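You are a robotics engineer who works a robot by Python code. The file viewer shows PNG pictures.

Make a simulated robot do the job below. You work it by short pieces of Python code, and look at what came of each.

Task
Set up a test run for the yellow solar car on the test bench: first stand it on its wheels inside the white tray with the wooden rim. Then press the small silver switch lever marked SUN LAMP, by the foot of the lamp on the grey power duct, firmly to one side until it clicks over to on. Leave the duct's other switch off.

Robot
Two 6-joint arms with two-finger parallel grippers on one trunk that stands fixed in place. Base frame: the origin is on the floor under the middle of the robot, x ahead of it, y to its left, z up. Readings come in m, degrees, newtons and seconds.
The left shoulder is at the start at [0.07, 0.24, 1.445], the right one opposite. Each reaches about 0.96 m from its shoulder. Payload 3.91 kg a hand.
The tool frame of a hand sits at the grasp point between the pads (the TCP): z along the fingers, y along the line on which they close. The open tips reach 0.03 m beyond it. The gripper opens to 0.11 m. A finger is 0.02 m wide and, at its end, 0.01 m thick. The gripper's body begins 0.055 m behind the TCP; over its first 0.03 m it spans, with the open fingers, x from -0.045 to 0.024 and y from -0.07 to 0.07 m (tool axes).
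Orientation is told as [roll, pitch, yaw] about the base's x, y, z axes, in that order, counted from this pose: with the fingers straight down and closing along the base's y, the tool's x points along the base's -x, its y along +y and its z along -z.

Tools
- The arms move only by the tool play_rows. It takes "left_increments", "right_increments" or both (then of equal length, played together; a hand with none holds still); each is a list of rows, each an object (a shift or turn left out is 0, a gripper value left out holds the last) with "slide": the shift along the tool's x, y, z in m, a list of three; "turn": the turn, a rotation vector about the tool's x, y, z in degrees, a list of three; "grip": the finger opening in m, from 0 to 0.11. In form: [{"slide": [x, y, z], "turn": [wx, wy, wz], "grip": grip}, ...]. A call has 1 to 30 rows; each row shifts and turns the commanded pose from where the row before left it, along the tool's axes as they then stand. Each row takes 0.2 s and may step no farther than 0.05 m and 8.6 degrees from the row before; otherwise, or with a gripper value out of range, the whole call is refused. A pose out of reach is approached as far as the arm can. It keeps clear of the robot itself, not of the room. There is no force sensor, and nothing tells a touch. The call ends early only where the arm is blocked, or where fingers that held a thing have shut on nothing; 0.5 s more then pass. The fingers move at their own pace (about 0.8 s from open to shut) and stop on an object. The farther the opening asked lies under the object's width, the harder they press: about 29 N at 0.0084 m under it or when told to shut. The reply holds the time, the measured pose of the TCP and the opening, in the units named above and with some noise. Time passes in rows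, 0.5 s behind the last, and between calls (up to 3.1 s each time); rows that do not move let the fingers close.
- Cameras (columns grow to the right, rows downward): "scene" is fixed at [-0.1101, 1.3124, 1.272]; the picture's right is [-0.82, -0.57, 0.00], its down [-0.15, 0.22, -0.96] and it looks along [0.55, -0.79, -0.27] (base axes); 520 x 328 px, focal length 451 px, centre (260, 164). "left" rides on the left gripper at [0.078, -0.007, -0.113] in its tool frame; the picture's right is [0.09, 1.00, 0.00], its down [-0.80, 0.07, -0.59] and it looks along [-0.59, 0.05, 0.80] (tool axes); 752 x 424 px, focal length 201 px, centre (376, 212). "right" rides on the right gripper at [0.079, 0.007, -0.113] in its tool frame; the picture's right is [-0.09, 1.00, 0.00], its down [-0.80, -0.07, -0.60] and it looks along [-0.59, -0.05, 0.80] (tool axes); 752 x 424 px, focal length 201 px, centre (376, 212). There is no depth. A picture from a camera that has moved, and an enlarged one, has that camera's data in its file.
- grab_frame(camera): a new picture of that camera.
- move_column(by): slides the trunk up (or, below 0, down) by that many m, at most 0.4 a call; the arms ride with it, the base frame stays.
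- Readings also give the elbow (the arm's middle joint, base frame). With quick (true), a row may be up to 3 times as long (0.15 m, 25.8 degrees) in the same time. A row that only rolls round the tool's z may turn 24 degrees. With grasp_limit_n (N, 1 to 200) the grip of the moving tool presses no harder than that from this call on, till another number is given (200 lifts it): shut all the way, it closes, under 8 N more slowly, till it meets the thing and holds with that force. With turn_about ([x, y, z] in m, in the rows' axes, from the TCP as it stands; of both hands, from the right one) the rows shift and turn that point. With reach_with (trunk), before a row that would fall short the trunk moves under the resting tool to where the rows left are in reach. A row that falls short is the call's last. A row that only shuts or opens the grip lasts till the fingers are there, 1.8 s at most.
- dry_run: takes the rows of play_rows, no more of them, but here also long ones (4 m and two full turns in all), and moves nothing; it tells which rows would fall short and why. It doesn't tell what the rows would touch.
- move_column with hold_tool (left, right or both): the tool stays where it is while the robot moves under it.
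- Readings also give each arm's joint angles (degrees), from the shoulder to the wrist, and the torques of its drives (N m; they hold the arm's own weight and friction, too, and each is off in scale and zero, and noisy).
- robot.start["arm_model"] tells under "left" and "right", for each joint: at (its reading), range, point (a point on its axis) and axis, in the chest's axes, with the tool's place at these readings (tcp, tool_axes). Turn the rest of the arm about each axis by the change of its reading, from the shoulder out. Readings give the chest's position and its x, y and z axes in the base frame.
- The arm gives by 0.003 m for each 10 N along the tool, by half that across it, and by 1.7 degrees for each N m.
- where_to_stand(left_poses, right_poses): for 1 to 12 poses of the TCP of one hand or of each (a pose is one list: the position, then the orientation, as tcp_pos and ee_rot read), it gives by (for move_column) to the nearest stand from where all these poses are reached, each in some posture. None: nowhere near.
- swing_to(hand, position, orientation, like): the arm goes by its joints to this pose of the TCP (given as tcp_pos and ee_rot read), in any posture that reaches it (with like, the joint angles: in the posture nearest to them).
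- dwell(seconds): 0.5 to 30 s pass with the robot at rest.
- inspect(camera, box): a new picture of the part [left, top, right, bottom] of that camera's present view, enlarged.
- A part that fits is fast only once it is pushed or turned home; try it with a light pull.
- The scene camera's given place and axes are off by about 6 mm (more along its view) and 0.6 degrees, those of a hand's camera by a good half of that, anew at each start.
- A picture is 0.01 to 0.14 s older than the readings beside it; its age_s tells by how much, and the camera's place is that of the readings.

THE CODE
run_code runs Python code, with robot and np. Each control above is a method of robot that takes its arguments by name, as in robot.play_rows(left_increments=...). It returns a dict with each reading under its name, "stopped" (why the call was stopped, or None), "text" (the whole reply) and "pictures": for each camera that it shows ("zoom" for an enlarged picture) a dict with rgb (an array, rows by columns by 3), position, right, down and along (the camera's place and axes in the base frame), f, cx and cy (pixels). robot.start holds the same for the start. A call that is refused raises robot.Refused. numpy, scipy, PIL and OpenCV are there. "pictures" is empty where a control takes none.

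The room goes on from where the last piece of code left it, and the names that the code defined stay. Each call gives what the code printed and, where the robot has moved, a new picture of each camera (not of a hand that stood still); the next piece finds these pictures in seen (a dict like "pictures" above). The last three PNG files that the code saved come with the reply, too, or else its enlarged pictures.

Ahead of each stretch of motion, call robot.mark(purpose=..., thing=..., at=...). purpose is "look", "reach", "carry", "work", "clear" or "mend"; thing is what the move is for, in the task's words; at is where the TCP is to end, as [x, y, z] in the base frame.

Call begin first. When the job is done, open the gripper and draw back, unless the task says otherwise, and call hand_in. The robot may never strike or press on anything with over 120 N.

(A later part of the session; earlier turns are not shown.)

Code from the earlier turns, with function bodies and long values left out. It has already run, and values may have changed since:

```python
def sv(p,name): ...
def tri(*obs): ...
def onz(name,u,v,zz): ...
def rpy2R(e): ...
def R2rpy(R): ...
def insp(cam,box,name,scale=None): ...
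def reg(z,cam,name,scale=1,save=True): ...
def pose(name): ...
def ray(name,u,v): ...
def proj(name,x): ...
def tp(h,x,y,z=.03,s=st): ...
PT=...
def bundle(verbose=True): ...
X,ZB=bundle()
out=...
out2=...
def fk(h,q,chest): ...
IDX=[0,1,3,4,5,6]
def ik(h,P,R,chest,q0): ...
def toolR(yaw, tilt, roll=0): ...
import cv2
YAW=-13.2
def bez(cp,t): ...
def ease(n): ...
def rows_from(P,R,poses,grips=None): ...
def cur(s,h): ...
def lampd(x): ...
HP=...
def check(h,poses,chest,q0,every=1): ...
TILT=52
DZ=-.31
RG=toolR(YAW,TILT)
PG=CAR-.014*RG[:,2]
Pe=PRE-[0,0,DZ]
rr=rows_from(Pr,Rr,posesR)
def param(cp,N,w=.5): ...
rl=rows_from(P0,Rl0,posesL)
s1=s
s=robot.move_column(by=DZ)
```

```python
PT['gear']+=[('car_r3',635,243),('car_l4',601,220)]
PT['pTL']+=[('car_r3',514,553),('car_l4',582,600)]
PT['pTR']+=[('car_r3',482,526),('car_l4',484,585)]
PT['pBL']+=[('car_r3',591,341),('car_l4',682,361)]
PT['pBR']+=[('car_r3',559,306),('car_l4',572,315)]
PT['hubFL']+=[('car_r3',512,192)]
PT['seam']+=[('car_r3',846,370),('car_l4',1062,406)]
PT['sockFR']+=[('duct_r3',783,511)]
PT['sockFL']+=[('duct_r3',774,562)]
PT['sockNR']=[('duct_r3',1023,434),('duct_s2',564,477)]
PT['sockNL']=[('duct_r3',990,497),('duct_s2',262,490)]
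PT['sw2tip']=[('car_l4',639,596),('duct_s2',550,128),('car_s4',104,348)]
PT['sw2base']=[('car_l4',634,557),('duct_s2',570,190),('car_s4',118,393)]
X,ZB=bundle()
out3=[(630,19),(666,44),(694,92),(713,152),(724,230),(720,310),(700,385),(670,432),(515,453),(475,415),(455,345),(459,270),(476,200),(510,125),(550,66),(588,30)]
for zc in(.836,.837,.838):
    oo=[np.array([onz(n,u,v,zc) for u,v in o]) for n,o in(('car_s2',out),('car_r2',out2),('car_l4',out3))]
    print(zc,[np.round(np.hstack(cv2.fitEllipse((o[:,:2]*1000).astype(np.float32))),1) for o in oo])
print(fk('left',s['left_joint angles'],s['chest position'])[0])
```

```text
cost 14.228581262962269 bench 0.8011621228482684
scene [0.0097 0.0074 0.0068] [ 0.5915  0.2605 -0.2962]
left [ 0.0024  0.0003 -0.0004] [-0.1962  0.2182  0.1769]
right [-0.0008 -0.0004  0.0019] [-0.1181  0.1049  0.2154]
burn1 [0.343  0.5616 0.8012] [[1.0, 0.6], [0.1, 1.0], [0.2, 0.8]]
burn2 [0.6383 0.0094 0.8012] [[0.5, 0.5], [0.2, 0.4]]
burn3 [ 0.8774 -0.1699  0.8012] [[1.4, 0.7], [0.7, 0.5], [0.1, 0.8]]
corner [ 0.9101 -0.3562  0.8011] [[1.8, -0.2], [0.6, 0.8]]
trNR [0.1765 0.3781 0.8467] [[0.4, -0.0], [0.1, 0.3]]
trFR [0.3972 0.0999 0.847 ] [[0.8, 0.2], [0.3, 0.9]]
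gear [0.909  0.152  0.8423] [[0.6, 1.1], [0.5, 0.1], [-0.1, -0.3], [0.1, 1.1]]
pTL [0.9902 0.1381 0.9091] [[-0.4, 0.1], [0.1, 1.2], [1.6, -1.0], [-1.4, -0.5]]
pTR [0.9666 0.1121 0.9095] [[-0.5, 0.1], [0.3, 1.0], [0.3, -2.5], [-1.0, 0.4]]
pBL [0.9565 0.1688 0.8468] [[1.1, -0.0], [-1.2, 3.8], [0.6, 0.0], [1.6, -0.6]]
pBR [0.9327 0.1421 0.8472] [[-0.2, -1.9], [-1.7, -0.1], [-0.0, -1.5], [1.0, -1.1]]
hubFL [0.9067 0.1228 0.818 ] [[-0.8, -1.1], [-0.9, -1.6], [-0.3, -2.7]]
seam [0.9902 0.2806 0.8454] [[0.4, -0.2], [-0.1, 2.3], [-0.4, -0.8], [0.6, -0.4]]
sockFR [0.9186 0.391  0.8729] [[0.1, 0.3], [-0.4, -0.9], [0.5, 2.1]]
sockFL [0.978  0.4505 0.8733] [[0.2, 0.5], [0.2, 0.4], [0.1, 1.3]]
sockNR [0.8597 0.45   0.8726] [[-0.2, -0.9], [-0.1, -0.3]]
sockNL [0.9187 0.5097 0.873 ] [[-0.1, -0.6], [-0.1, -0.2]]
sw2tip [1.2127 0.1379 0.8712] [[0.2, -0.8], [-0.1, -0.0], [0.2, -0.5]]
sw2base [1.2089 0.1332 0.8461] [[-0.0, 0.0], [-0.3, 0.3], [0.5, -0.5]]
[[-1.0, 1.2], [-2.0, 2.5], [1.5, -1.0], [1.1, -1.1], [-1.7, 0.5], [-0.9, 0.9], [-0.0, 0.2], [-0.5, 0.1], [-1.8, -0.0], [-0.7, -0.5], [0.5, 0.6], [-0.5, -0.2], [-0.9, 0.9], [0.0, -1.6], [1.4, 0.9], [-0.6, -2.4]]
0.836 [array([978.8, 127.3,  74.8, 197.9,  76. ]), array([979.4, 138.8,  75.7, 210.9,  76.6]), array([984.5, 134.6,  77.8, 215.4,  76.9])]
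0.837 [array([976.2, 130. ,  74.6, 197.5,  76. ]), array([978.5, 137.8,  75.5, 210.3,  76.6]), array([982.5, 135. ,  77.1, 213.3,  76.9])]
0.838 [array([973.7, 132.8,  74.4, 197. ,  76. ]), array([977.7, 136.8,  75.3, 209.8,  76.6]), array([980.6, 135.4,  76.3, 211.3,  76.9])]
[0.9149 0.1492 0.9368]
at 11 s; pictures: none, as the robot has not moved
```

```python
ax=np.array([np.cos(np.radians(YAW)),np.sin(np.radians(YAW)),0]);lat=np.array([-ax[1],ax[0],0])
c0=np.array([.9695,.1378,.8395])
for n,o in(('car_s2',out),('car_r2',out2),('car_l4',out3)):
    pts=np.array([onz(n,u,v,.8395) for u,v in o])-c0
    print(n,[(round(p@ax*1000),round(p@lat*1000,1)) for p in pts])
for k in('pTL','pTR','pBL','pBR','gear','hubFL'): print(k,(X[k]-c0)@ax,(X[k]-c0)@lat)
print('post',(onz('car_r3',467,357,.8395)-c0)@ax)
```

```text
car_s2 [(78, np.float64(21.9)), (93, np.float64(6.3)), (93, np.float64(-11.3)), (83, np.float64(-22.7)), (10, np.float64(-39.3)), (-24, np.float64(-36.0)), (-55, np.float64(-28.2)), (-91, np.float64(-12.7)), (-100, np.float64(-0.8)), (-98, np.float64(8.7)), (-82, np.float64(20.2)), (-55, np.float64(29.3)), (-21, np.float64(34.5)), (20, np.float64(35.8)), (55, np.float64(30.3))]
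car_r2 [(-101, np.float64(-1.5)), (-95, np.float64(9.4)), (-82, np.float64(17.9)), (-60, np.float64(26.1)), (-34, np.float64(33.2)), (-18, np.float64(35.4)), (38, np.float64(37.5)), (71, np.float64(26.1)), (38, np.float64(-37.3)), (-3, np.float64(-38.7)), (-32, np.float64(-34.5)), (-63, np.float64(-27.0)), (-84, np.float64(-17.9)), (-96, np.float64(-8.5))]
car_l4 [(-100, np.float64(0.7)), (-97, np.float64(6.8)), (-90, np.float64(12.9)), (-79, np.float64(19.1)), (-60, np.float64(26.6)), (-32, np.float64(33.5)), (7, np.float64(38.2)), (45, np.float64(36.1)), (80, np.float64(-23.9)), (45, np.float64(-37.3)), (-3, np.float64(-38.2)), (-37, np.float64(-32.6)), (-60, np.float64(-26.1)), (-79, np.float64(-18.1)), (-91, np.float64(-11.1)), (-97, np.float64(-5.4))]
pTL 0.020129959136963988 0.005039416527607446
pTR 0.003060358141516143 -0.02571383381857337
pBL -0.019728028642712156 0.027216560485825415
pBR -0.03676499387513283 -0.004255583300956658
gear -0.062143869984704045 5.855372148377819e-05
hubFL -0.05767320755783022 -0.028907064456860993
post 0.001106027848655866
at 11 s; pictures: none, as the robot has not moved
```

```python
PG=c0-.002*ax+[0,0,-.0015]-.014*RG[:,2]
Pc,Rc=cur(s,'left')
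Pc=(Pc+np.array(s1['left_tcp_pos'])+[0,0,DZ])/2
poses=[(Pc+(PG-Pc)*t,RG) for t in ease(8)]
rows=rows_from(Pc,RG,poses)
d=robot.dry_run(left_increments=rows)['text'];print(d,PG)
if 'every row' in d:
    robot.mark(purpose='reach',thing='yellow solar car',at=PG.tolist())
    s=robot.play_rows(left_increments=rows);print(s['text']);s3=s
    insp('left',[250,110,500,270],'car_l5')
    insp('scene',[160,120,250,190],'car_s5')
    insp('right',[550,255,700,345],'car_r5')
```

```text
every row is in reach [0.9568 0.1408 0.8466]
time: 13.4
left_tcp_pos: [0.9591, 0.1385, 0.8466]
left_ee_rot: [0.2, -51.6, -13.1]
left_width: 0.11
left_joint angles: [66.0, -5.2, 0.0, 24.0, 8.0, -38.9, -13.1]
left_joint torques: [30.49, -1.86, -0.33, 9.55, 0.1, 0.67, 0.01]
left_elbow: [0.4509, 0.2017, 0.9876]
right_tcp_pos: [0.5925, -0.3104, 0.7935]
right_ee_rot: [0.2, -24.9, -0.1]
right_width: 0.11
right_joint angles: [18.2, 13.3, 0.0, 110.3, 13.7, -102.8, 4.8]
right_joint torques: [18.7, 4.9, -0.31, 5.78, 0.12, 0.56, 0.12]
right_elbow: [0.2167, -0.3344, 0.7621]
left joints allow a turn about the tool's z of: [160.0, -180.0]
trunk travel left (down, up): [-0.63, 0.31]
chest position: [0.0046, -0.0003, 1.1335]
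chest axes: [[1.0, 0.0, -0.0037], [0.0, 1.0, 0.0006], [0.0037, -0.0006, 1.0]]
at 13 s; pictures: scene, left, car_l5.png, car_s5.png, car_r5.png
```

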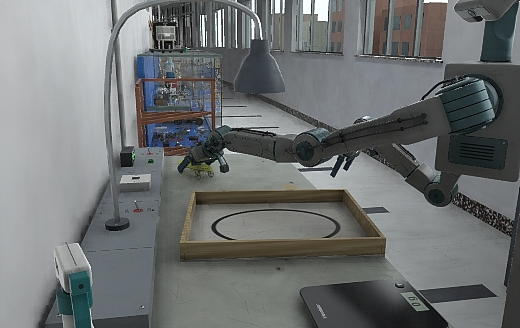

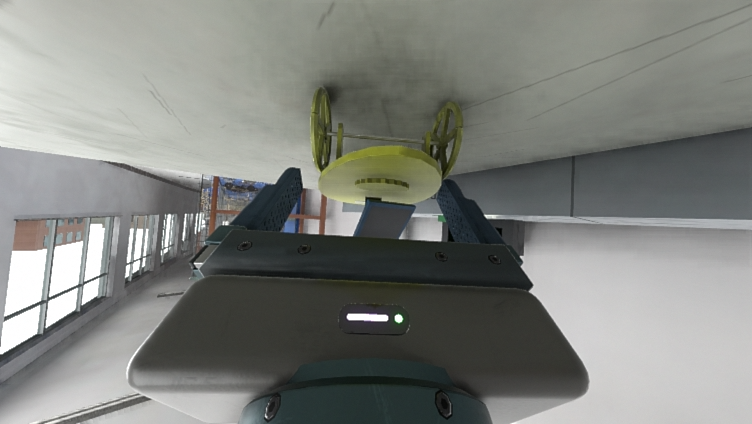

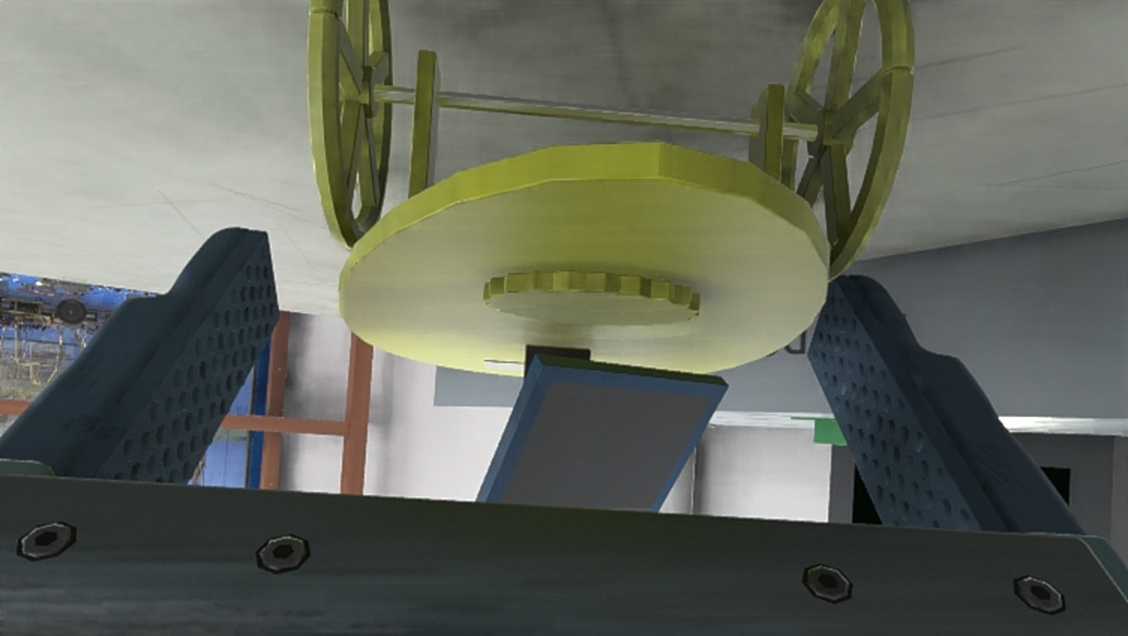

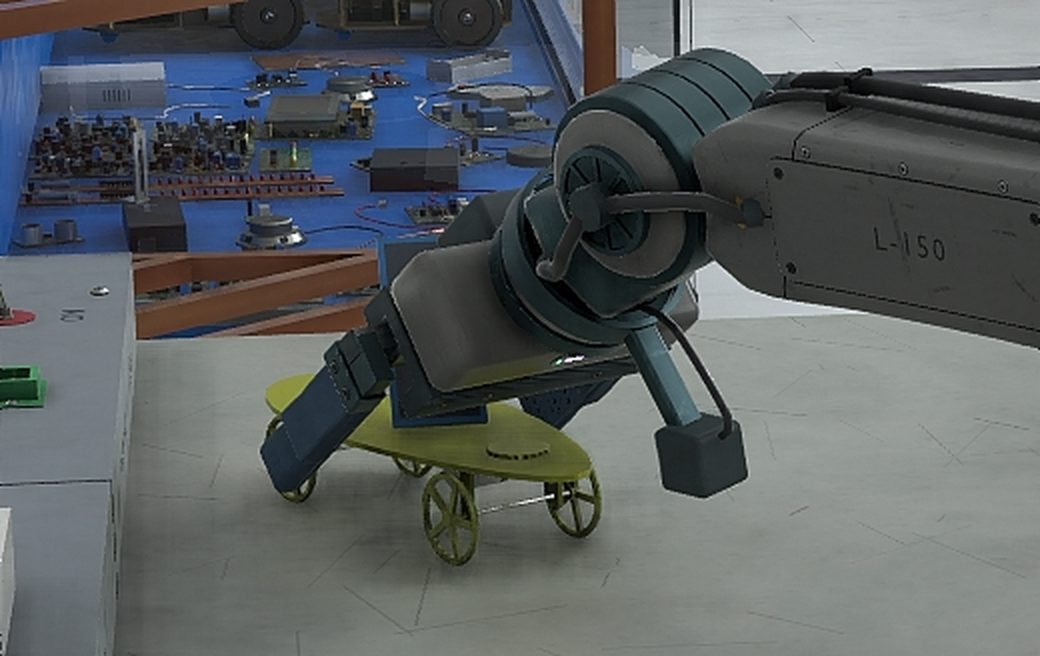

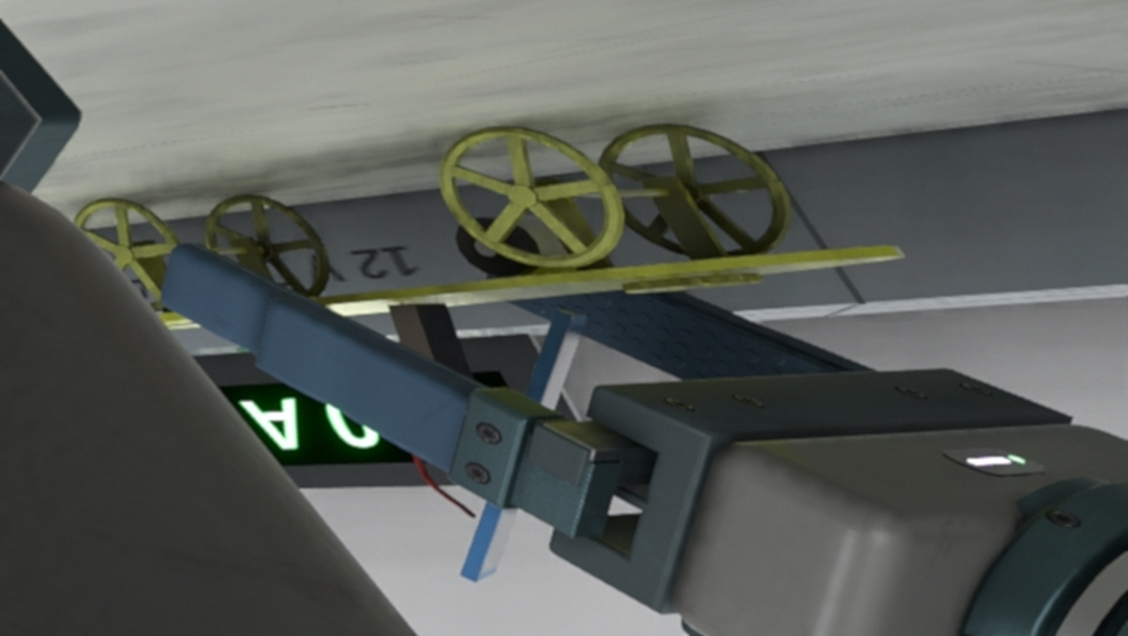

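```python
robot.mark(purpose='reach',thing='yellow solar car',at=PG.tolist())
s=robot.play_rows(left_increments=[{'grip':0.0}],grasp_limit_n=20);print(s['text']);s4=s
insp('left',[250,70,500,270],'car_l6')
insp('right',[550,255,700,345],'car_r6')
TR=np.array([onz('tray_s',u,v,.8468) for u,v in((977,389),(795,165),(102,175),(44,409))]);print(TR,TR.mean(0))
for zf in(.805,.807,.809): print(zf,[onz('tray_s',u,v,zf) for u,v in((117,236),(781,225))])
print('tray inner top',[onz('tray_s',u,v,.8468) for u,v in((114,179),(784,169))])
ringS=[(187,340),(771,338),(470,256),(300,276),(650,272),(225,380),(735,377)]
ringL=[(454,415),(466,360),(500,323),(560,310),(640,332),(720,395),(763,470),(770,530),(752,582),(520,567),(482,503)]
def circ(p):
    A=np.c_[2*p[:,:2],np.ones(len(p))];x=np.linalg.lstsq(A,(p[:,:2]**2).sum(1),rcond=None)[0];return np.r_[x[:2],np.sqrt(x[2]+x[0]**2+x[1]**2)]
for zf in(.803,.805,.807,.809):
    print(zf,circ(np.array([onz('tray_s',u,v,zf) for u,v in ringS])),circ(np.array([onz('tray_l',u,v,zf) for u,v in ringL])))
ZD=.8455
print('switch base',onz('sw_s',560,335,ZD),'lamp foot',onz('sw_s',282,484,ZD+.012))
```

```text
time: 15.1
left_tcp_pos: [0.9581, 0.1387, 0.847]
left_ee_rot: [0.3, -52.1, -13.4]
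left_width: 0.0766
left_joint angles: [65.4, -5.1, 0.0, 25.1, 8.6, -39.1, -13.8]
left_joint torques: [29.62, -1.51, -0.22, 9.54, 0.12, 0.69, -0.03]
left_elbow: [0.4519, 0.2068, 0.9836]
right_tcp_pos: [0.5926, -0.3104, 0.7933]
right_ee_rot: [0.2, -24.9, -0.1]
right_width: 0.11
right_joint angles: [18.2, 13.3, 0.0, 110.3, 13.7, -102.8, 4.8]
right_joint torques: [17.81, 4.65, -0.8, 6.25, 0.09, 0.68, 0.15]
right_elbow: [0.2167, -0.3344, 0.7621]
left joints allow a turn about the tool's z of: [160.0, -180.0]
trunk travel left (down, up): [-0.63, 0.31]
chest position: [0.0047, -0.0003, 1.1335]
chest axes: [[1.0, 0.0, -0.0038], [0.0, 1.0, 0.0005], [0.0038, -0.0005, 1.0]]
[[0.1766 0.3783 0.8468]
 [0.398  0.0993 0.8468]
 [0.7553 0.3808 0.8468]
 [0.5346 0.6599 0.8468]] [0.4661 0.3796 0.8468]
0.805 [array([0.7484, 0.3759, 0.805 ]), array([0.4035, 0.1039, 0.805 ])]
0.807 [array([0.7446, 0.38  , 0.807 ]), array([0.4013, 0.1091, 0.807 ])]
0.809 [array([0.7408, 0.384 , 0.809 ]), array([0.399 , 0.1144, 0.809 ])]
tray inner top [array([0.7434, 0.3823, 0.8468]), array([0.4004, 0.1114, 0.8468])]
0.803 [0.459  0.3878 0.1565] [0.4638 0.3736 0.1467]
0.805 [0.4565 0.3917 0.1558] [0.4626 0.3737 0.1459]
0.807 [0.454  0.3957 0.1551] [0.4614 0.3738 0.1452]
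0.809 [0.4515 0.3997 0.1545] [0.4601 0.3739 0.1445]
switch base [0.7634 0.5776 0.8455] lamp foot [0.7202 0.6776 0.8575]
at 15 s; pictures: scene, left, car_l6.png, car_r6.png
```

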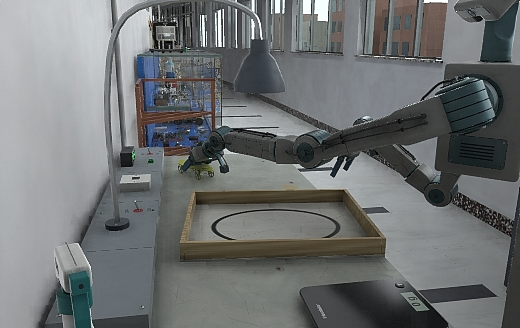

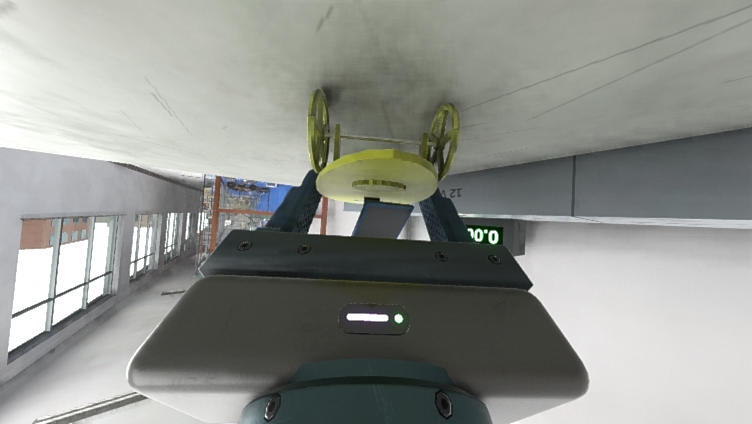

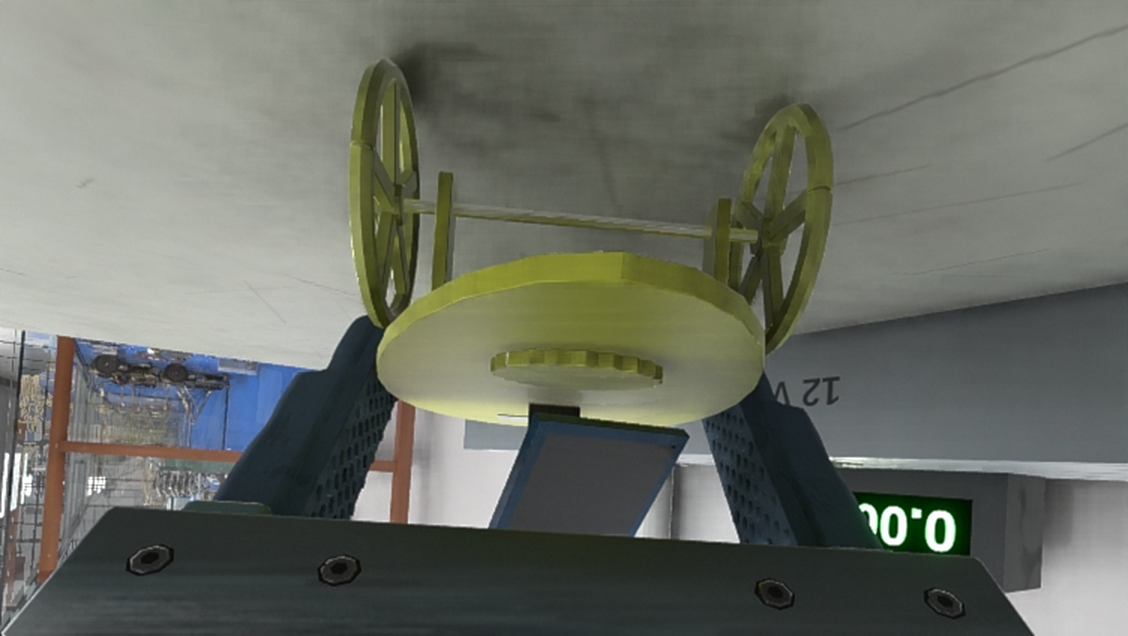

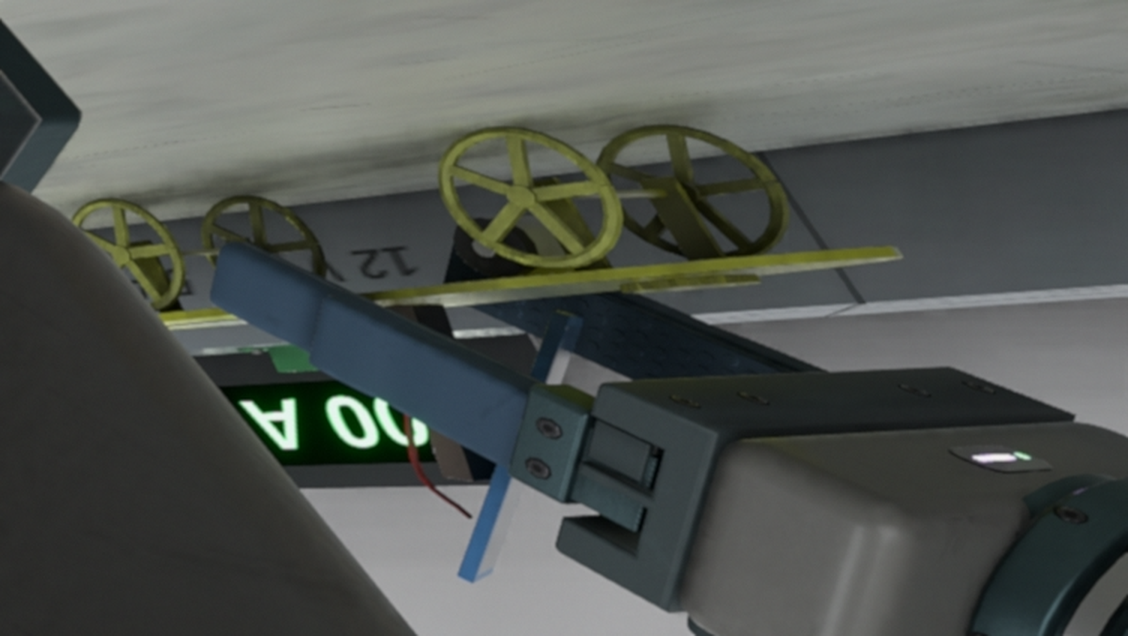

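```python
def armcloud(h,q,chest):
    p,r,pts=fk(h,q,chest)
    sh,el,wr=pts[1],pts[3],pts[5]
    a=np.cross(el-sh,wr-el);a/=np.linalg.norm(a)
    out=[]
    u=(el-sh)/np.linalg.norm(el-sh);v=np.cross(a,u)
    for t in np.linspace(0,1,14):
        for i in(-1,0,1):
            for j in(-1,1): out.append(sh+(el-sh)*t+a*.05*i+v*.047*j)
    for ph in np.linspace(0,2*np.pi,16,endpoint=False):
        for i in(-1,0,1): out.append(el+a*.062*i+.052*(u*np.cos(ph)+v*np.sin(ph)))
    f0=pts[4];u=(wr-f0)/np.linalg.norm(wr-f0);v=np.cross(a,u)
    for t in np.linspace(-.3,1,14):
        rad=.058-.015*max(t,0)
        for ph in np.linspace(0,2*np.pi,12,endpoint=False): out.append(f0+(wr-f0)*t+rad*(a*np.cos(ph)+v*np.sin(ph)))
    return np.array(out)
def segd(x,a,b):
    t=np.clip((x-a)@(b-a)/((b-a)@(b-a)),0,1);return np.linalg.norm(x-a-np.outer(t,b-a),axis=1)
def rimd(c): return min(segd(c,TR[i],TR[(i+1)%4]).min() for i in range(4))
def benchd(c): return np.hypot(np.maximum((.554-c[:,0]-c[:,1])/1.414,0),np.maximum(c[:,2]-.82,0)).min()
def check2(poses,chest,q0,every=1,verbose=True):
    q=np.array(q0,float);M=[]
    for i,(p,r) in enumerate(poses):
        qn,e=ik('left',p,r,chest,q);dq=np.abs(qn-q).max();q=qn;c=armcloud('left',q,chest);pts=fk('left',q,chest)[2]
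        hc=np.array([p+r@a for a in HP])
        m=[rimd(c),benchd(c),min(lampd(a) for a in np.r_[c,hc]),rimd(hc),-e];M.append(m)
        if verbose and(i%every==0 or i==len(poses)-1): print(i,p.round(3),q[IDX].round(0),'dq%.0f'%dq,'elb',pts[3].round(2),'rim %.3f bench %.3f lamp %.3f hand-rim %.3f e %.4f'%tuple(m))
    return q,np.min(M,0)
Pg,Rg=np.array([.9586,.1386,.8468]),RG
PL=np.array([.457,.372,.852])
for up in(.12,.14,.16,.18,.2):
  for yaw in(0,10,20):
    ch=np.array(s['chest position'])+[0,0,up]
    cp=[Pg+[0,0,up],[.75,.2,.8468+up],[.46,.37,1.02],PL+[0,0,.03]]
    ts=param(cp,12)
    poses=[(bez(cp,t),toolR(YAW+(yaw-YAW)*min(1,t/.85),TILT)) for t in ts]+[(PL,toolR(yaw,TILT))]
    q,m=check2(poses,ch,s['left_joint angles'],verbose=False)
    print(up,yaw,q[IDX].round(0),m.round(3))
  for tilt in(25,30,35,40):
    R=toolR(45,tilt);P=np.array([.783,.597,.863])-.03*R[:,2]
    q,m=check2([(P,R),(P+[0,0,.03],R)],ch,[60,30,0,40,10,-80,10],verbose=False);print('   switch',tilt,q[IDX].round(0),m.round(3))
```

```text
0.12 0 [-22.  37. 125.  13. -48.  28.] [ 0.004  0.007  0.063  0.061 -0.   ]
0.12 10 [-20.  30. 126.   3. -56.  33.] [ 0.003  0.009  0.075  0.058 -0.   ]
0.12 20 [-18.  23. 126.  -7. -62.  37.] [ 0.006  0.004  0.087  0.051 -0.   ]
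   switch 25 [ 53.  26.  44.   4. -78.  27.] [ 0.159  0.154  0.045  0.108 -0.   ]
   switch 30 [ 49.  25.  50.   2. -75.  29.] [ 0.139  0.134  0.058  0.095 -0.   ]
   switch 35 [ 46.  25.  55.   0. -73.  31.] [ 0.122  0.118  0.068  0.082 -0.   ]
   switch 40 [ 43.  25.  58.  -3. -69.  33.] [ 0.108  0.102  0.078  0.068 -0.   ]
0.14 0 [-23.  35. 122.  12. -46.  25.] [ 0.002  0.026  0.057  0.061 -0.   ]
0.14 10 [-21.  28. 123.   2. -53.  32.] [ 0.005  0.027  0.069  0.058 -0.   ]
0.14 20 [-19.  21. 124.  -8. -59.  37.] [ 0.001  0.022  0.081  0.051 -0.   ]
   switch 25 [ 52.  25.  42.   4. -75.  27.] [ 0.165  0.17   0.037  0.108 -0.   ]
   switch 30 [ 49.  25.  48.   2. -73.  29.] [ 0.152  0.149  0.05   0.095 -0.   ]
   switch 35 [ 45.  25.  53.  -0. -70.  32.] [ 0.135  0.132  0.061  0.082 -0.   ]
   switch 40 [ 42.  24.  56.  -3. -67.  34.] [ 0.121  0.118  0.073  0.068 -0.   ]
0.16 0 [-23.  32. 120.  12. -43.  23.] [ 0.019  0.046  0.051  0.061 -0.   ]
0.16 10 [-21.  26. 121.   1. -50.  31.] [ 0.018  0.045  0.064  0.058 -0.   ]
0.16 20 [-19.  20. 121. -10. -56.  37.] [ 0.016  0.041  0.074  0.051 -0.   ]
   switch 25 [ 52.  25.  40.   4. -72.  27.] [ 0.17   0.187  0.027  0.108 -0.   ]
   switch 30 [ 48.  25.  46.   2. -70.  30.] [ 0.159  0.166  0.042  0.095 -0.   ]
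   switch 35 [ 45.  24.  50.  -1. -67.  32.] [ 0.149  0.148  0.055  0.082 -0.   ]
   switch 40 [ 42.  24.  54.  -4. -64.  35.] [ 0.134  0.134  0.066  0.068 -0.   ]
0.18 0 [-23.  30. 117.  12. -41.  20.] [ 0.037  0.065  0.046  0.061 -0.   ]
0.18 10 [-21.  25. 118.  -0. -47.  30.] [ 0.036  0.063  0.06   0.058 -0.   ]
0.18 20 [-20.  19. 118. -11. -53.  37.] [ 0.033  0.06   0.066  0.051 -0.   ]
   switch 25 [ 52.  24.  37.   3. -69.  28.] [ 0.175  0.201  0.015  0.108 -0.   ]
   switch 30 [ 48.  24.  43.   1. -67.  30.] [ 0.163  0.182  0.032  0.095 -0.   ]
   switch 35 [ 44.  24.  48.  -1. -64.  33.] [ 0.152  0.166  0.046  0.082 -0.   ]
   switch 40 [ 41.  23.  51.  -4. -61.  35.] [ 0.141  0.15   0.059  0.068 -0.   ]
0.2 0 [-22.  28. 114.  12. -38.  18.] [ 0.056  0.084  0.042  0.061 -0.   ]
0.2 10 [-21.  23. 115.  -1. -44.  29.] [ 0.052  0.079  0.056  0.058 -0.   ]
0.2 20 [-20.  17. 115. -12. -50.  37.] [ 0.05   0.078  0.059  0.051 -0.   ]
   switch 25 [ 53.  24.  33.   3. -66.  28.] [ 0.179  0.201  0.     0.108 -0.   ]
   switch 30 [ 48.  24.  40.   1. -64.  30.] [ 0.167  0.192  0.019  0.095 -0.   ]
   switch 35 [ 44.  23.  45.  -2. -61.  33.] [ 0.155  0.18   0.035  0.082 -0.   ]
   switch 40 [ 41.  23.  49.  -5. -58.  36.] [ 0.143  0.165  0.049  0.068 -0.   ]
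at 15 s; pictures: none, as the robot has not moved
```

```python
robot.mark(purpose='carry',thing='yellow solar car',at=PL.tolist())
s=robot.move_column(by=.19);print(s['text']);s5=s
insp('left',[250,70,500,270],'car_l7')
insp('scene',[150,70,250,150],'car_s7')
```

```text
time: 18.1
left_tcp_pos: [0.9592, 0.1397, 1.0347]
left_ee_rot: [0.3, -52.0, -13.5]
left_width: 0.0766
left_joint angles: [65.4, -5.1, 0.0, 25.1, 8.6, -39.1, -13.8]
left_joint torques: [30.09, -1.25, -0.19, 9.43, 0.1, 0.73, -0.04]
left_elbow: [0.4505, 0.2056, 1.1745]
right_tcp_pos: [0.5942, -0.3088, 0.9817]
right_ee_rot: [0.2, -24.8, -0.1]
right_width: 0.11
right_joint angles: [18.2, 13.2, 0.0, 110.3, 13.6, -102.8, 4.8]
right_joint torques: [18.82, 4.63, -0.52, 6.44, 0.09, 0.53, 0.23]
right_elbow: [0.212, -0.3335, 0.952]
trunk travel left (down, up): [-0.82, 0.12]
chest position: [0.0057, -0.0004, 1.3233]
chest axes: [[1.0, 0.0, -0.0043], [0.0, 1.0, 0.0006], [0.0043, -0.0006, 1.0]]
at 18 s; pictures: scene, right, left, car_l7.png, car_s7.png
```

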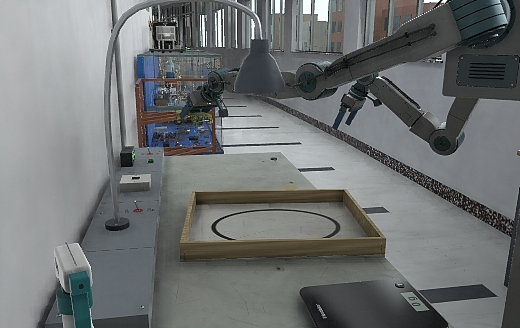

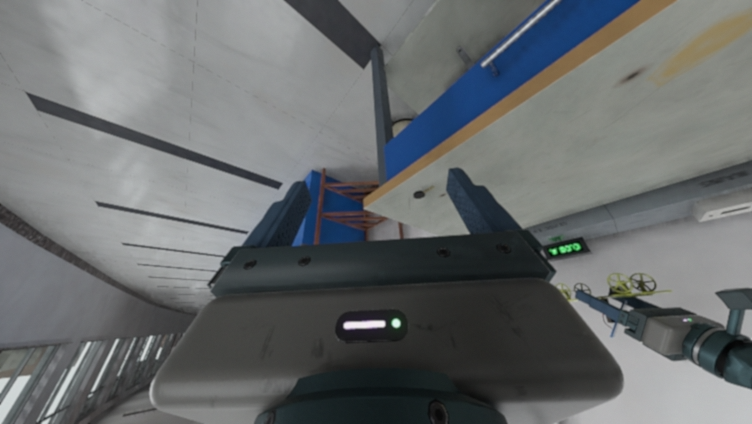

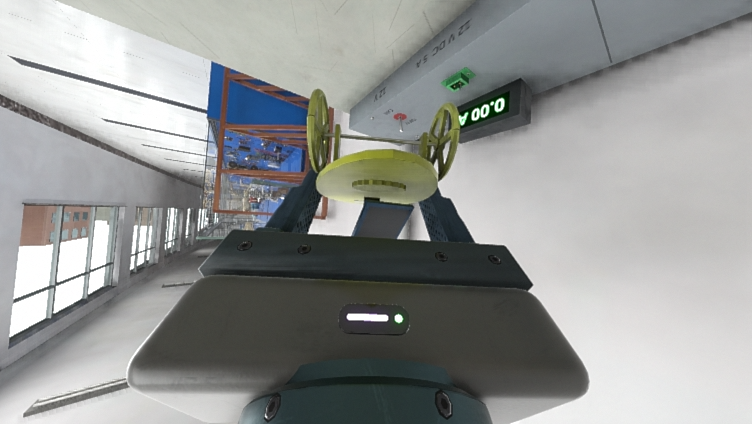

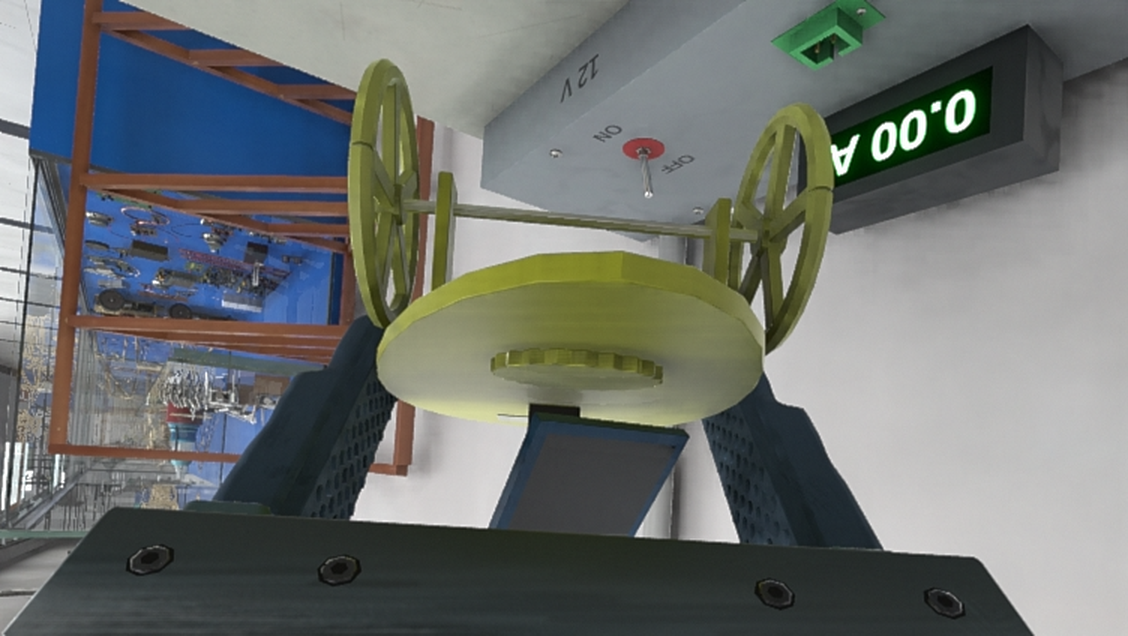

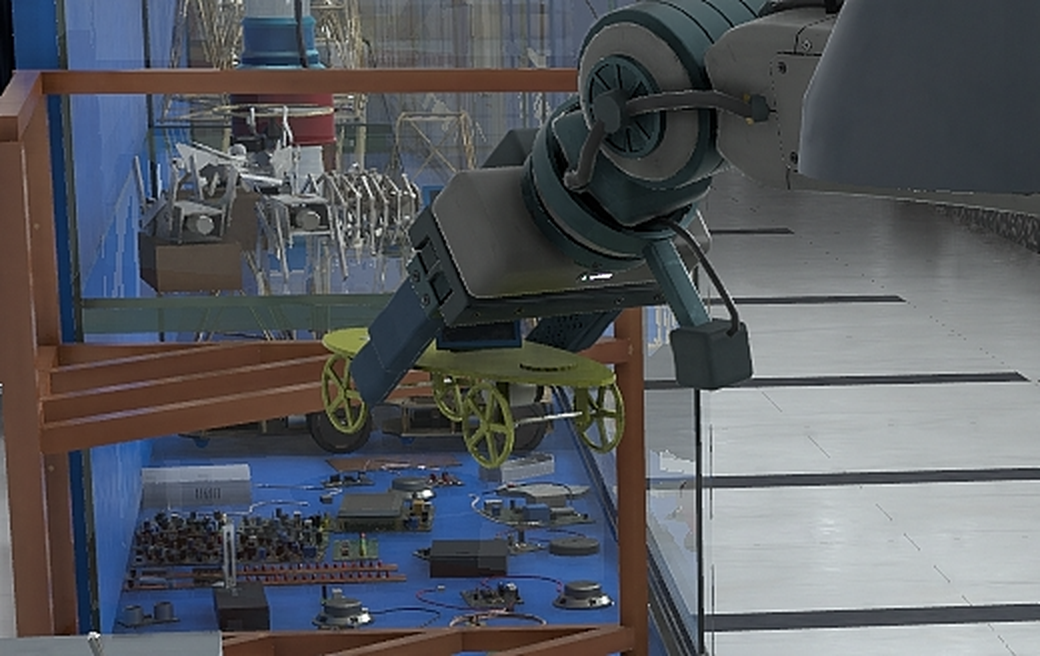

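```python
Pc=np.array([.959,.139,1.0355]);ch=np.array(s['chest position'])
YP=15
cp=[Pc,[.75,.2,1.025],[.457,.372,1.0],PL+[0,0,.010]]
ts=param(cp,26,.6)
poses=[(bez(cp,t),toolR(YAW+(YP-YAW)*(1-np.cos(np.pi*min(1,t/.92)))/2,TILT)) for t in ts]
q,m=check2(poses,ch,s['left_joint angles'],2);print(m)
CP=[RG.T@(c0+a*ax+b*lat+[0,0,c]-Pg) for a,b,c in[(-.1,0,0),(.095,0,0)]+[(a,b,-.038) for a in(-.07,0,.065) for b in(-.03,.03)]]
print('car-rim',min(rimd(np.array([p+r@a for a in CP])) for p,r in poses))
rows=rows_from(Pc,RG,poses)
print(max(np.linalg.norm(r['slide']) for r in rows),robot.dry_run(left_increments=rows)['text'])
```

```text
0 [0.957 0.14  1.035] [ 66.  -5.  24.   9. -39. -14.] dq1 elb [0.45 0.2  1.17] rim 0.249 bench 0.276 lamp 0.113 hand-rim 0.256 e -0.0000
2 [0.939 0.145 1.034] [ 59.  -5.  36.   8. -45. -13.] dq7 elb [0.43 0.2  1.13] rim 0.216 bench 0.241 lamp 0.108 hand-rim 0.246 e -0.0000
4 [0.905 0.156 1.033] [ 51.  -4.  52.   7. -52. -12.] dq8 elb [0.4  0.21 1.09] rim 0.178 bench 0.200 lamp 0.114 hand-rim 0.226 e -0.0000
6 [0.856 0.175 1.029] [ 43.  -3.  68.   6. -59. -11.] dq8 elb [0.37 0.21 1.04] rim 0.143 bench 0.160 lamp 0.130 hand-rim 0.202 e -0.0000
8 [0.796 0.2   1.024] [ 34.  -2.  83.   5. -65.  -8.] dq8 elb [0.32 0.22 1.  ] rim 0.098 bench 0.123 lamp 0.121 hand-rim 0.180 e -0.0000
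10 [0.728 0.23  1.015] [ 25.   1.  97.   4. -70.  -4.] dq7 elb [0.26 0.24 0.96] rim 0.064 bench 0.090 lamp 0.100 hand-rim 0.157 e -0.0000
12 [0.659 0.264 1.003] [ 15.   4. 109.   3. -72.   2.] dq6 elb [0.2  0.27 0.94] rim 0.044 bench 0.071 lamp 0.076 hand-rim 0.130 e -0.0000
14 [0.592 0.298 0.986] [  5.  10. 118.   2. -72.  10.] dq5 elb [0.13 0.31 0.92] rim 0.038 bench 0.066 lamp 0.072 hand-rim 0.116 e -0.0000
16 [0.535 0.328 0.963] [ -4.  16. 123.   1. -68.  19.] dq5 elb [0.06 0.35 0.93] rim 0.055 bench 0.074 lamp 0.096 hand-rim 0.095 e -0.0000
18 [0.492 0.352 0.935] [-13.  21. 125.  -1. -63.  28.] dq4 elb [0.01 0.38 0.95] rim 0.078 bench 0.091 lamp 0.125 hand-rim 0.096 e -0.0000
20 [0.468 0.366 0.904] [-18.  23. 123.  -3. -57.  33.] dq3 elb [-0.03  0.4   0.96] rim 0.085 bench 0.101 lamp 0.158 hand-rim 0.082 e -0.0000
22 [0.458 0.371 0.878] [-20.  23. 120.  -5. -52.  34.] dq2 elb [-0.04  0.4   0.96] rim 0.077 bench 0.098 lamp 0.179 hand-rim 0.063 e -0.0000
24 [0.457 0.372 0.864] [-21.  22. 119.  -6. -50.  34.] dq1 elb [-0.04  0.39  0.96] rim 0.070 bench 0.093 lamp 0.190 hand-rim 0.056 e -0.0000
25 [0.457 0.372 0.862] [-21.  22. 118.  -6. -50.  34.] dq0 elb [-0.04  0.39  0.96] rim 0.069 bench 0.092 lamp 0.191 hand-rim 0.056 e -0.0000
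[ 0.0384  0.066   0.0695  0.0555 -0.    ]
car-rim 0.07911905363811088
0.03939333302280512 every row is in reach
at 18 s; pictures: scene
```

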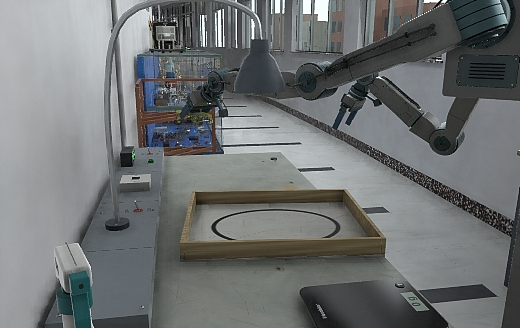

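```python
robot.mark(purpose='carry',thing='yellow solar car',at=PL.tolist())
s=robot.play_rows(left_increments=rows);print(s['text']);s6=s
insp('left',[200,30,560,260],'car_l8')
insp('scene',[220,170,330,250],'car_s8')
insp('right',[630,150,752,400],'car_r8')
```

```text
time: 24.5
left_tcp_pos: [0.4568, 0.3724, 0.8628]
left_ee_rot: [-0.1, -52.2, 15.1]
left_width: 0.0766
left_joint angles: [-20.6, 21.5, 0.0, 118.6, -5.9, -49.8, 33.6]
left_joint torques: [3.37, 5.79, 0.23, 8.02, -0.38, 0.75, -0.02]
left_elbow: [-0.0463, 0.3906, 0.9618]
right_tcp_pos: [0.5917, -0.3089, 0.9836]
right_ee_rot: [0.2, -24.9, -0.1]
right_width: 0.11
right_joint angles: [18.3, 13.2, 0.0, 109.9, 13.5, -102.7, 4.7]
right_joint torques: [18.69, 4.33, -0.52, 6.52, 0.13, 0.65, 0.21]
right_elbow: [0.2134, -0.3334, 0.953]
left joints allow a turn about the tool's z of: [200.0, -130.0]
trunk travel left (down, up): [-0.82, 0.12]
chest position: [0.0025, 0.0001, 1.3238]
chest axes: [[1.0, 0.0, -0.002], [0.0, 1.0, -0.0002], [0.002, 0.0002, 1.0]]
at 25 s; pictures: scene, left, car_l8.png, car_s8.png, car_r8.png
```

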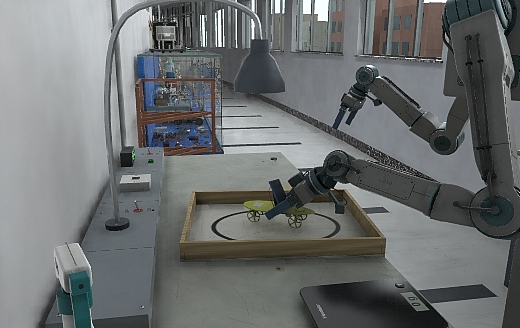

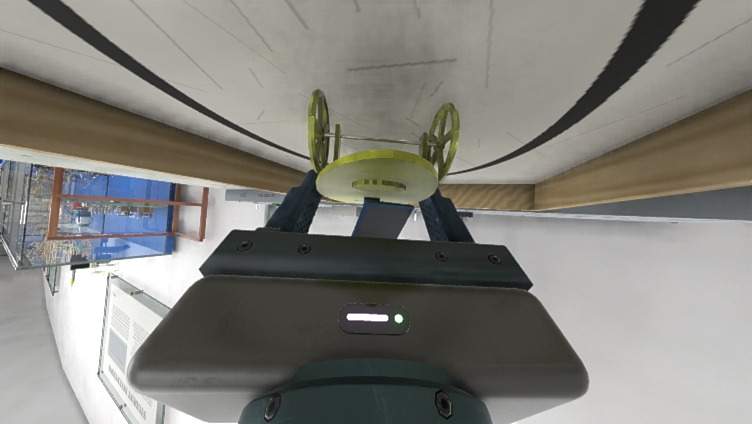

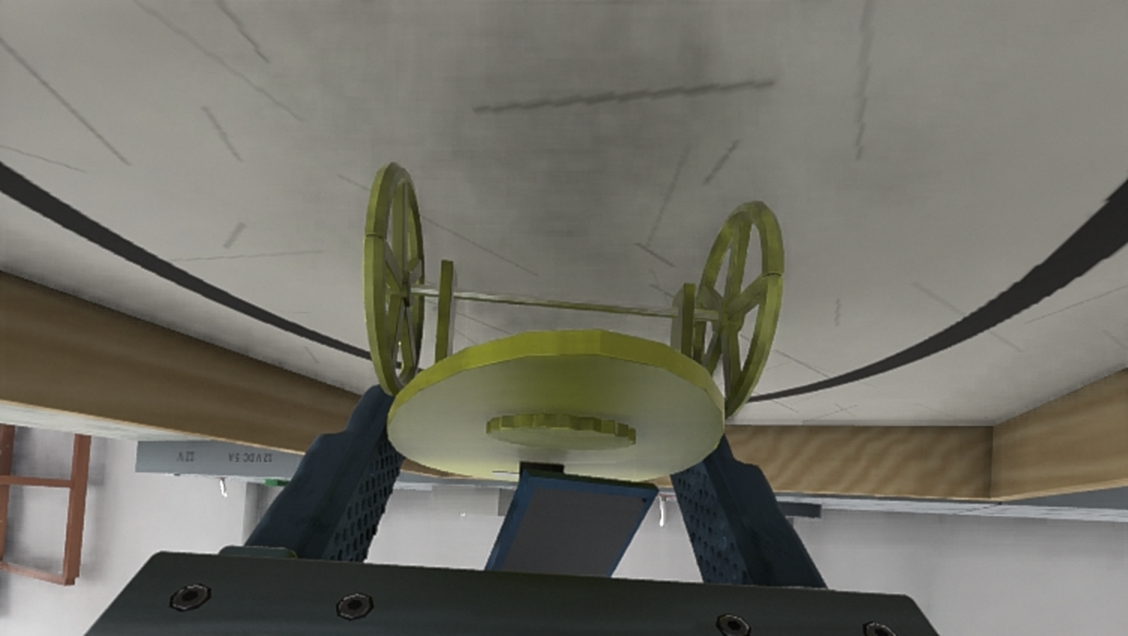

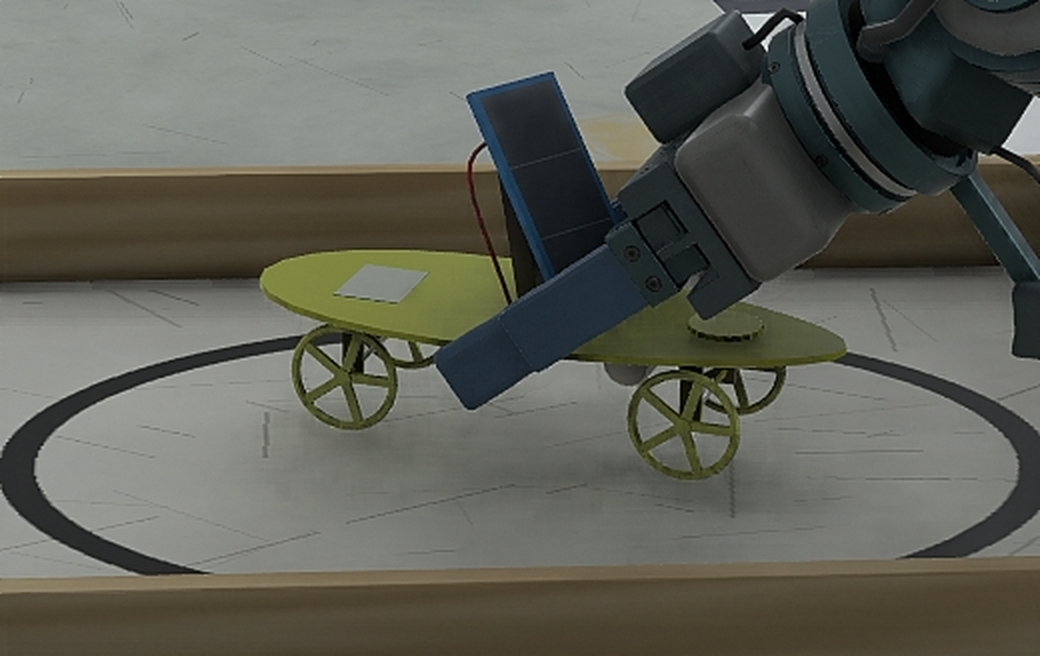

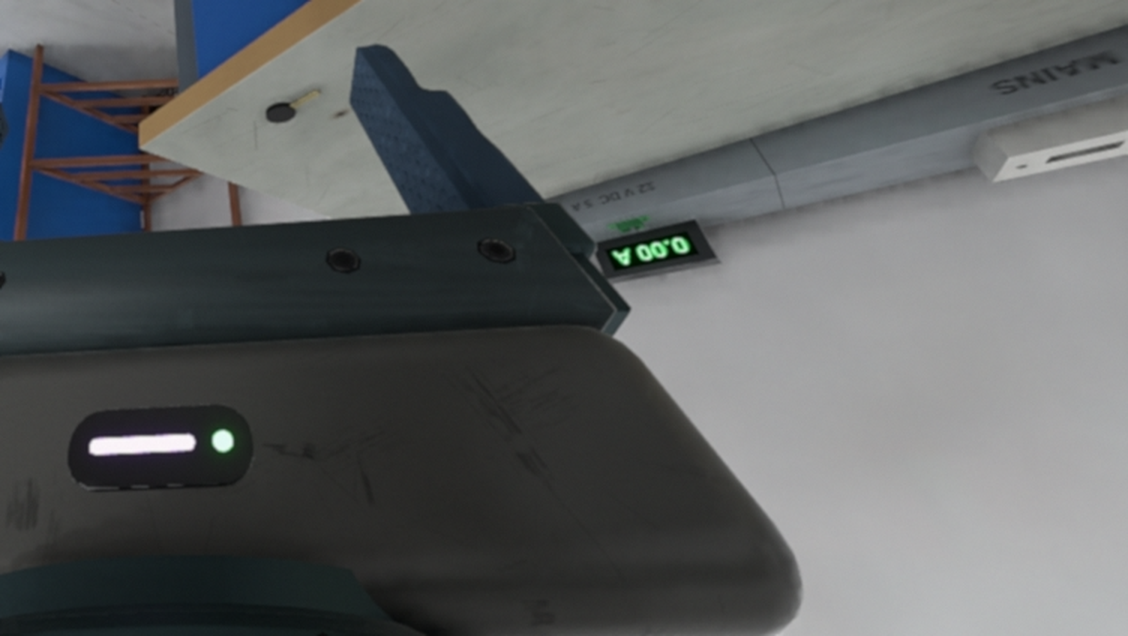

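```python
insp('left',[385,195,445,235],'sw_l8')
for a,b in(((419,145),(474,110)),((506,106),(775,83)),((511,131),(737,141)),((512,154),(705,183)),((507,202),(637,243)),((534,215),(674,266)),((331,246),(243,224)),((320,270),(226,247))):
    print(tri(('lf_l',)+a,('car_l8',)+b))
print(tri(('car_s8',733,517),('car_l8',775,83)))
print('lever',tri(('sw_s',521,215),('car_l8',662,523)))
# bench height as seen from the same camera at the grasp
print('wheel bottom now / at grasp')
for n,u,v,ss,yaw in(('car_l8',394,162,s6,15),('car_l6',385,58,s4,YAW)):
    p,d=ray(n,u,v);a=np.array([np.cos(np.radians(yaw)),np.sin(np.radians(yaw)),0]);P=np.array(ss['left_tcp_pos'])
    print(p,p+d*((P-p)@a-.041)/(d@a))
```

```text
(array([0.4127, 0.3437, 0.8068]), [0.0003, 0.0003])
(array([0.3903, 0.3837, 0.8061]), [0.0003, 0.0003])
(array([0.4025, 0.3864, 0.8061]), [0.0005, 0.0005])
(array([0.4137, 0.3876, 0.8069]), [0.0003, 0.0003])
(array([0.4394, 0.3864, 0.807 ]), [0.0003, 0.0003])
(array([0.4458, 0.4   , 0.8069]), [0.0004, 0.0004])
(array([0.4719, 0.299 , 0.8071]), [0.0, 0.0])
(array([0.4867, 0.2924, 0.8075]), [0.0001, 0.0001])
(array([0.3897, 0.3827, 0.8074]), [0.0002, 0.0002])
lever (array([0.7671, 0.5821, 0.8711]), [0.0, 0.0])
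wheel bottom now / at grasp
[0.3241 0.332  0.871 ] [0.4252 0.3319 0.8111]
[0.8235 0.1653 0.8532] [0.9112 0.1182 0.7939]
at 25 s; pictures: sw_l8.png
```

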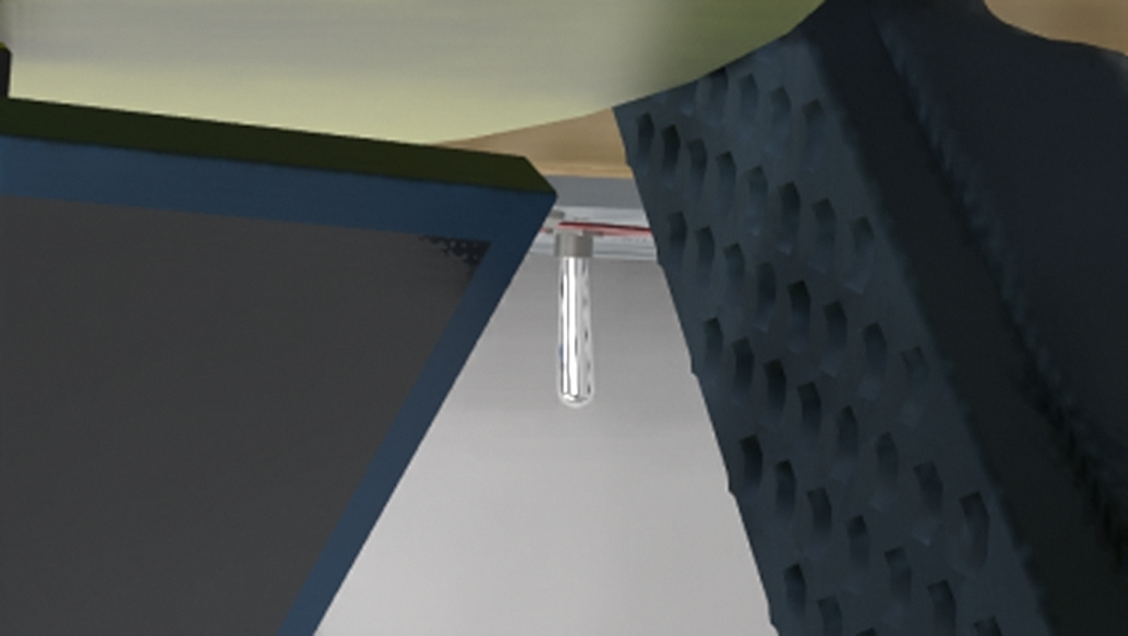

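```python
RP=toolR(YP,TILT);Pc=np.array([.457,.372,.863])
PL=Pc-[0,0,.0108]
robot.mark(purpose='carry',thing='yellow solar car',at=PL.tolist())
s=robot.play_rows(left_increments=rows_from(Pc,RP,[(Pc+(PL-Pc)*t,RP) for t in ease(4)]));print(s['text']);s7=s
insp('left',[200,30,560,260],'car_l9')
insp('scene',[220,170,330,250],'car_s9')
print(tri(('sw_s',521,215),('sw_l8',576,389)),tri(('sw_s',560,335),('sw_l8',573,228)),tri(('sw_s',559,313),('sw_l8',573,256)))
```

```text
time: 25.6
left_tcp_pos: [0.4559, 0.3728, 0.8533]
left_ee_rot: [-0.1, -52.2, 15.1]
left_width: 0.0766
left_joint angles: [-20.7, 20.6, 0.0, 117.1, -6.5, -48.2, 33.4]
left_joint torques: [2.88, 5.97, -0.24, 8.54, -0.36, 0.76, -0.03]
left_elbow: [-0.0485, 0.3848, 0.9571]
right_tcp_pos: [0.5916, -0.3089, 0.9837]
right_ee_rot: [0.2, -24.9, -0.1]
right_width: 0.11
right_joint angles: [18.4, 13.1, 0.0, 109.9, 13.5, -102.7, 4.7]
right_joint torques: [17.94, 4.5, -0.53, 6.17, 0.16, 0.61, 0.15]
right_elbow: [0.2134, -0.3334, 0.953]
left joints allow a turn about the tool's z of: [200.0, -140.0]
trunk travel left (down, up): [-0.82, 0.12]
chest position: [0.0024, 0.0001, 1.3238]
chest axes: [[1.0, 0.0, -0.0019], [0.0, 1.0, -0.0002], [0.0019, 0.0002, 1.0]]
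(array([0.7664, 0.5826, 0.8716]), [0.0002, 0.0002]) (array([0.7625, 0.5783, 0.8465]), [0.0006, 0.0006]) (array([0.7622, 0.5784, 0.851 ]), [0.0004, 0.0004])
at 26 s; pictures: scene, left, car_l9.png, car_s9.png
```

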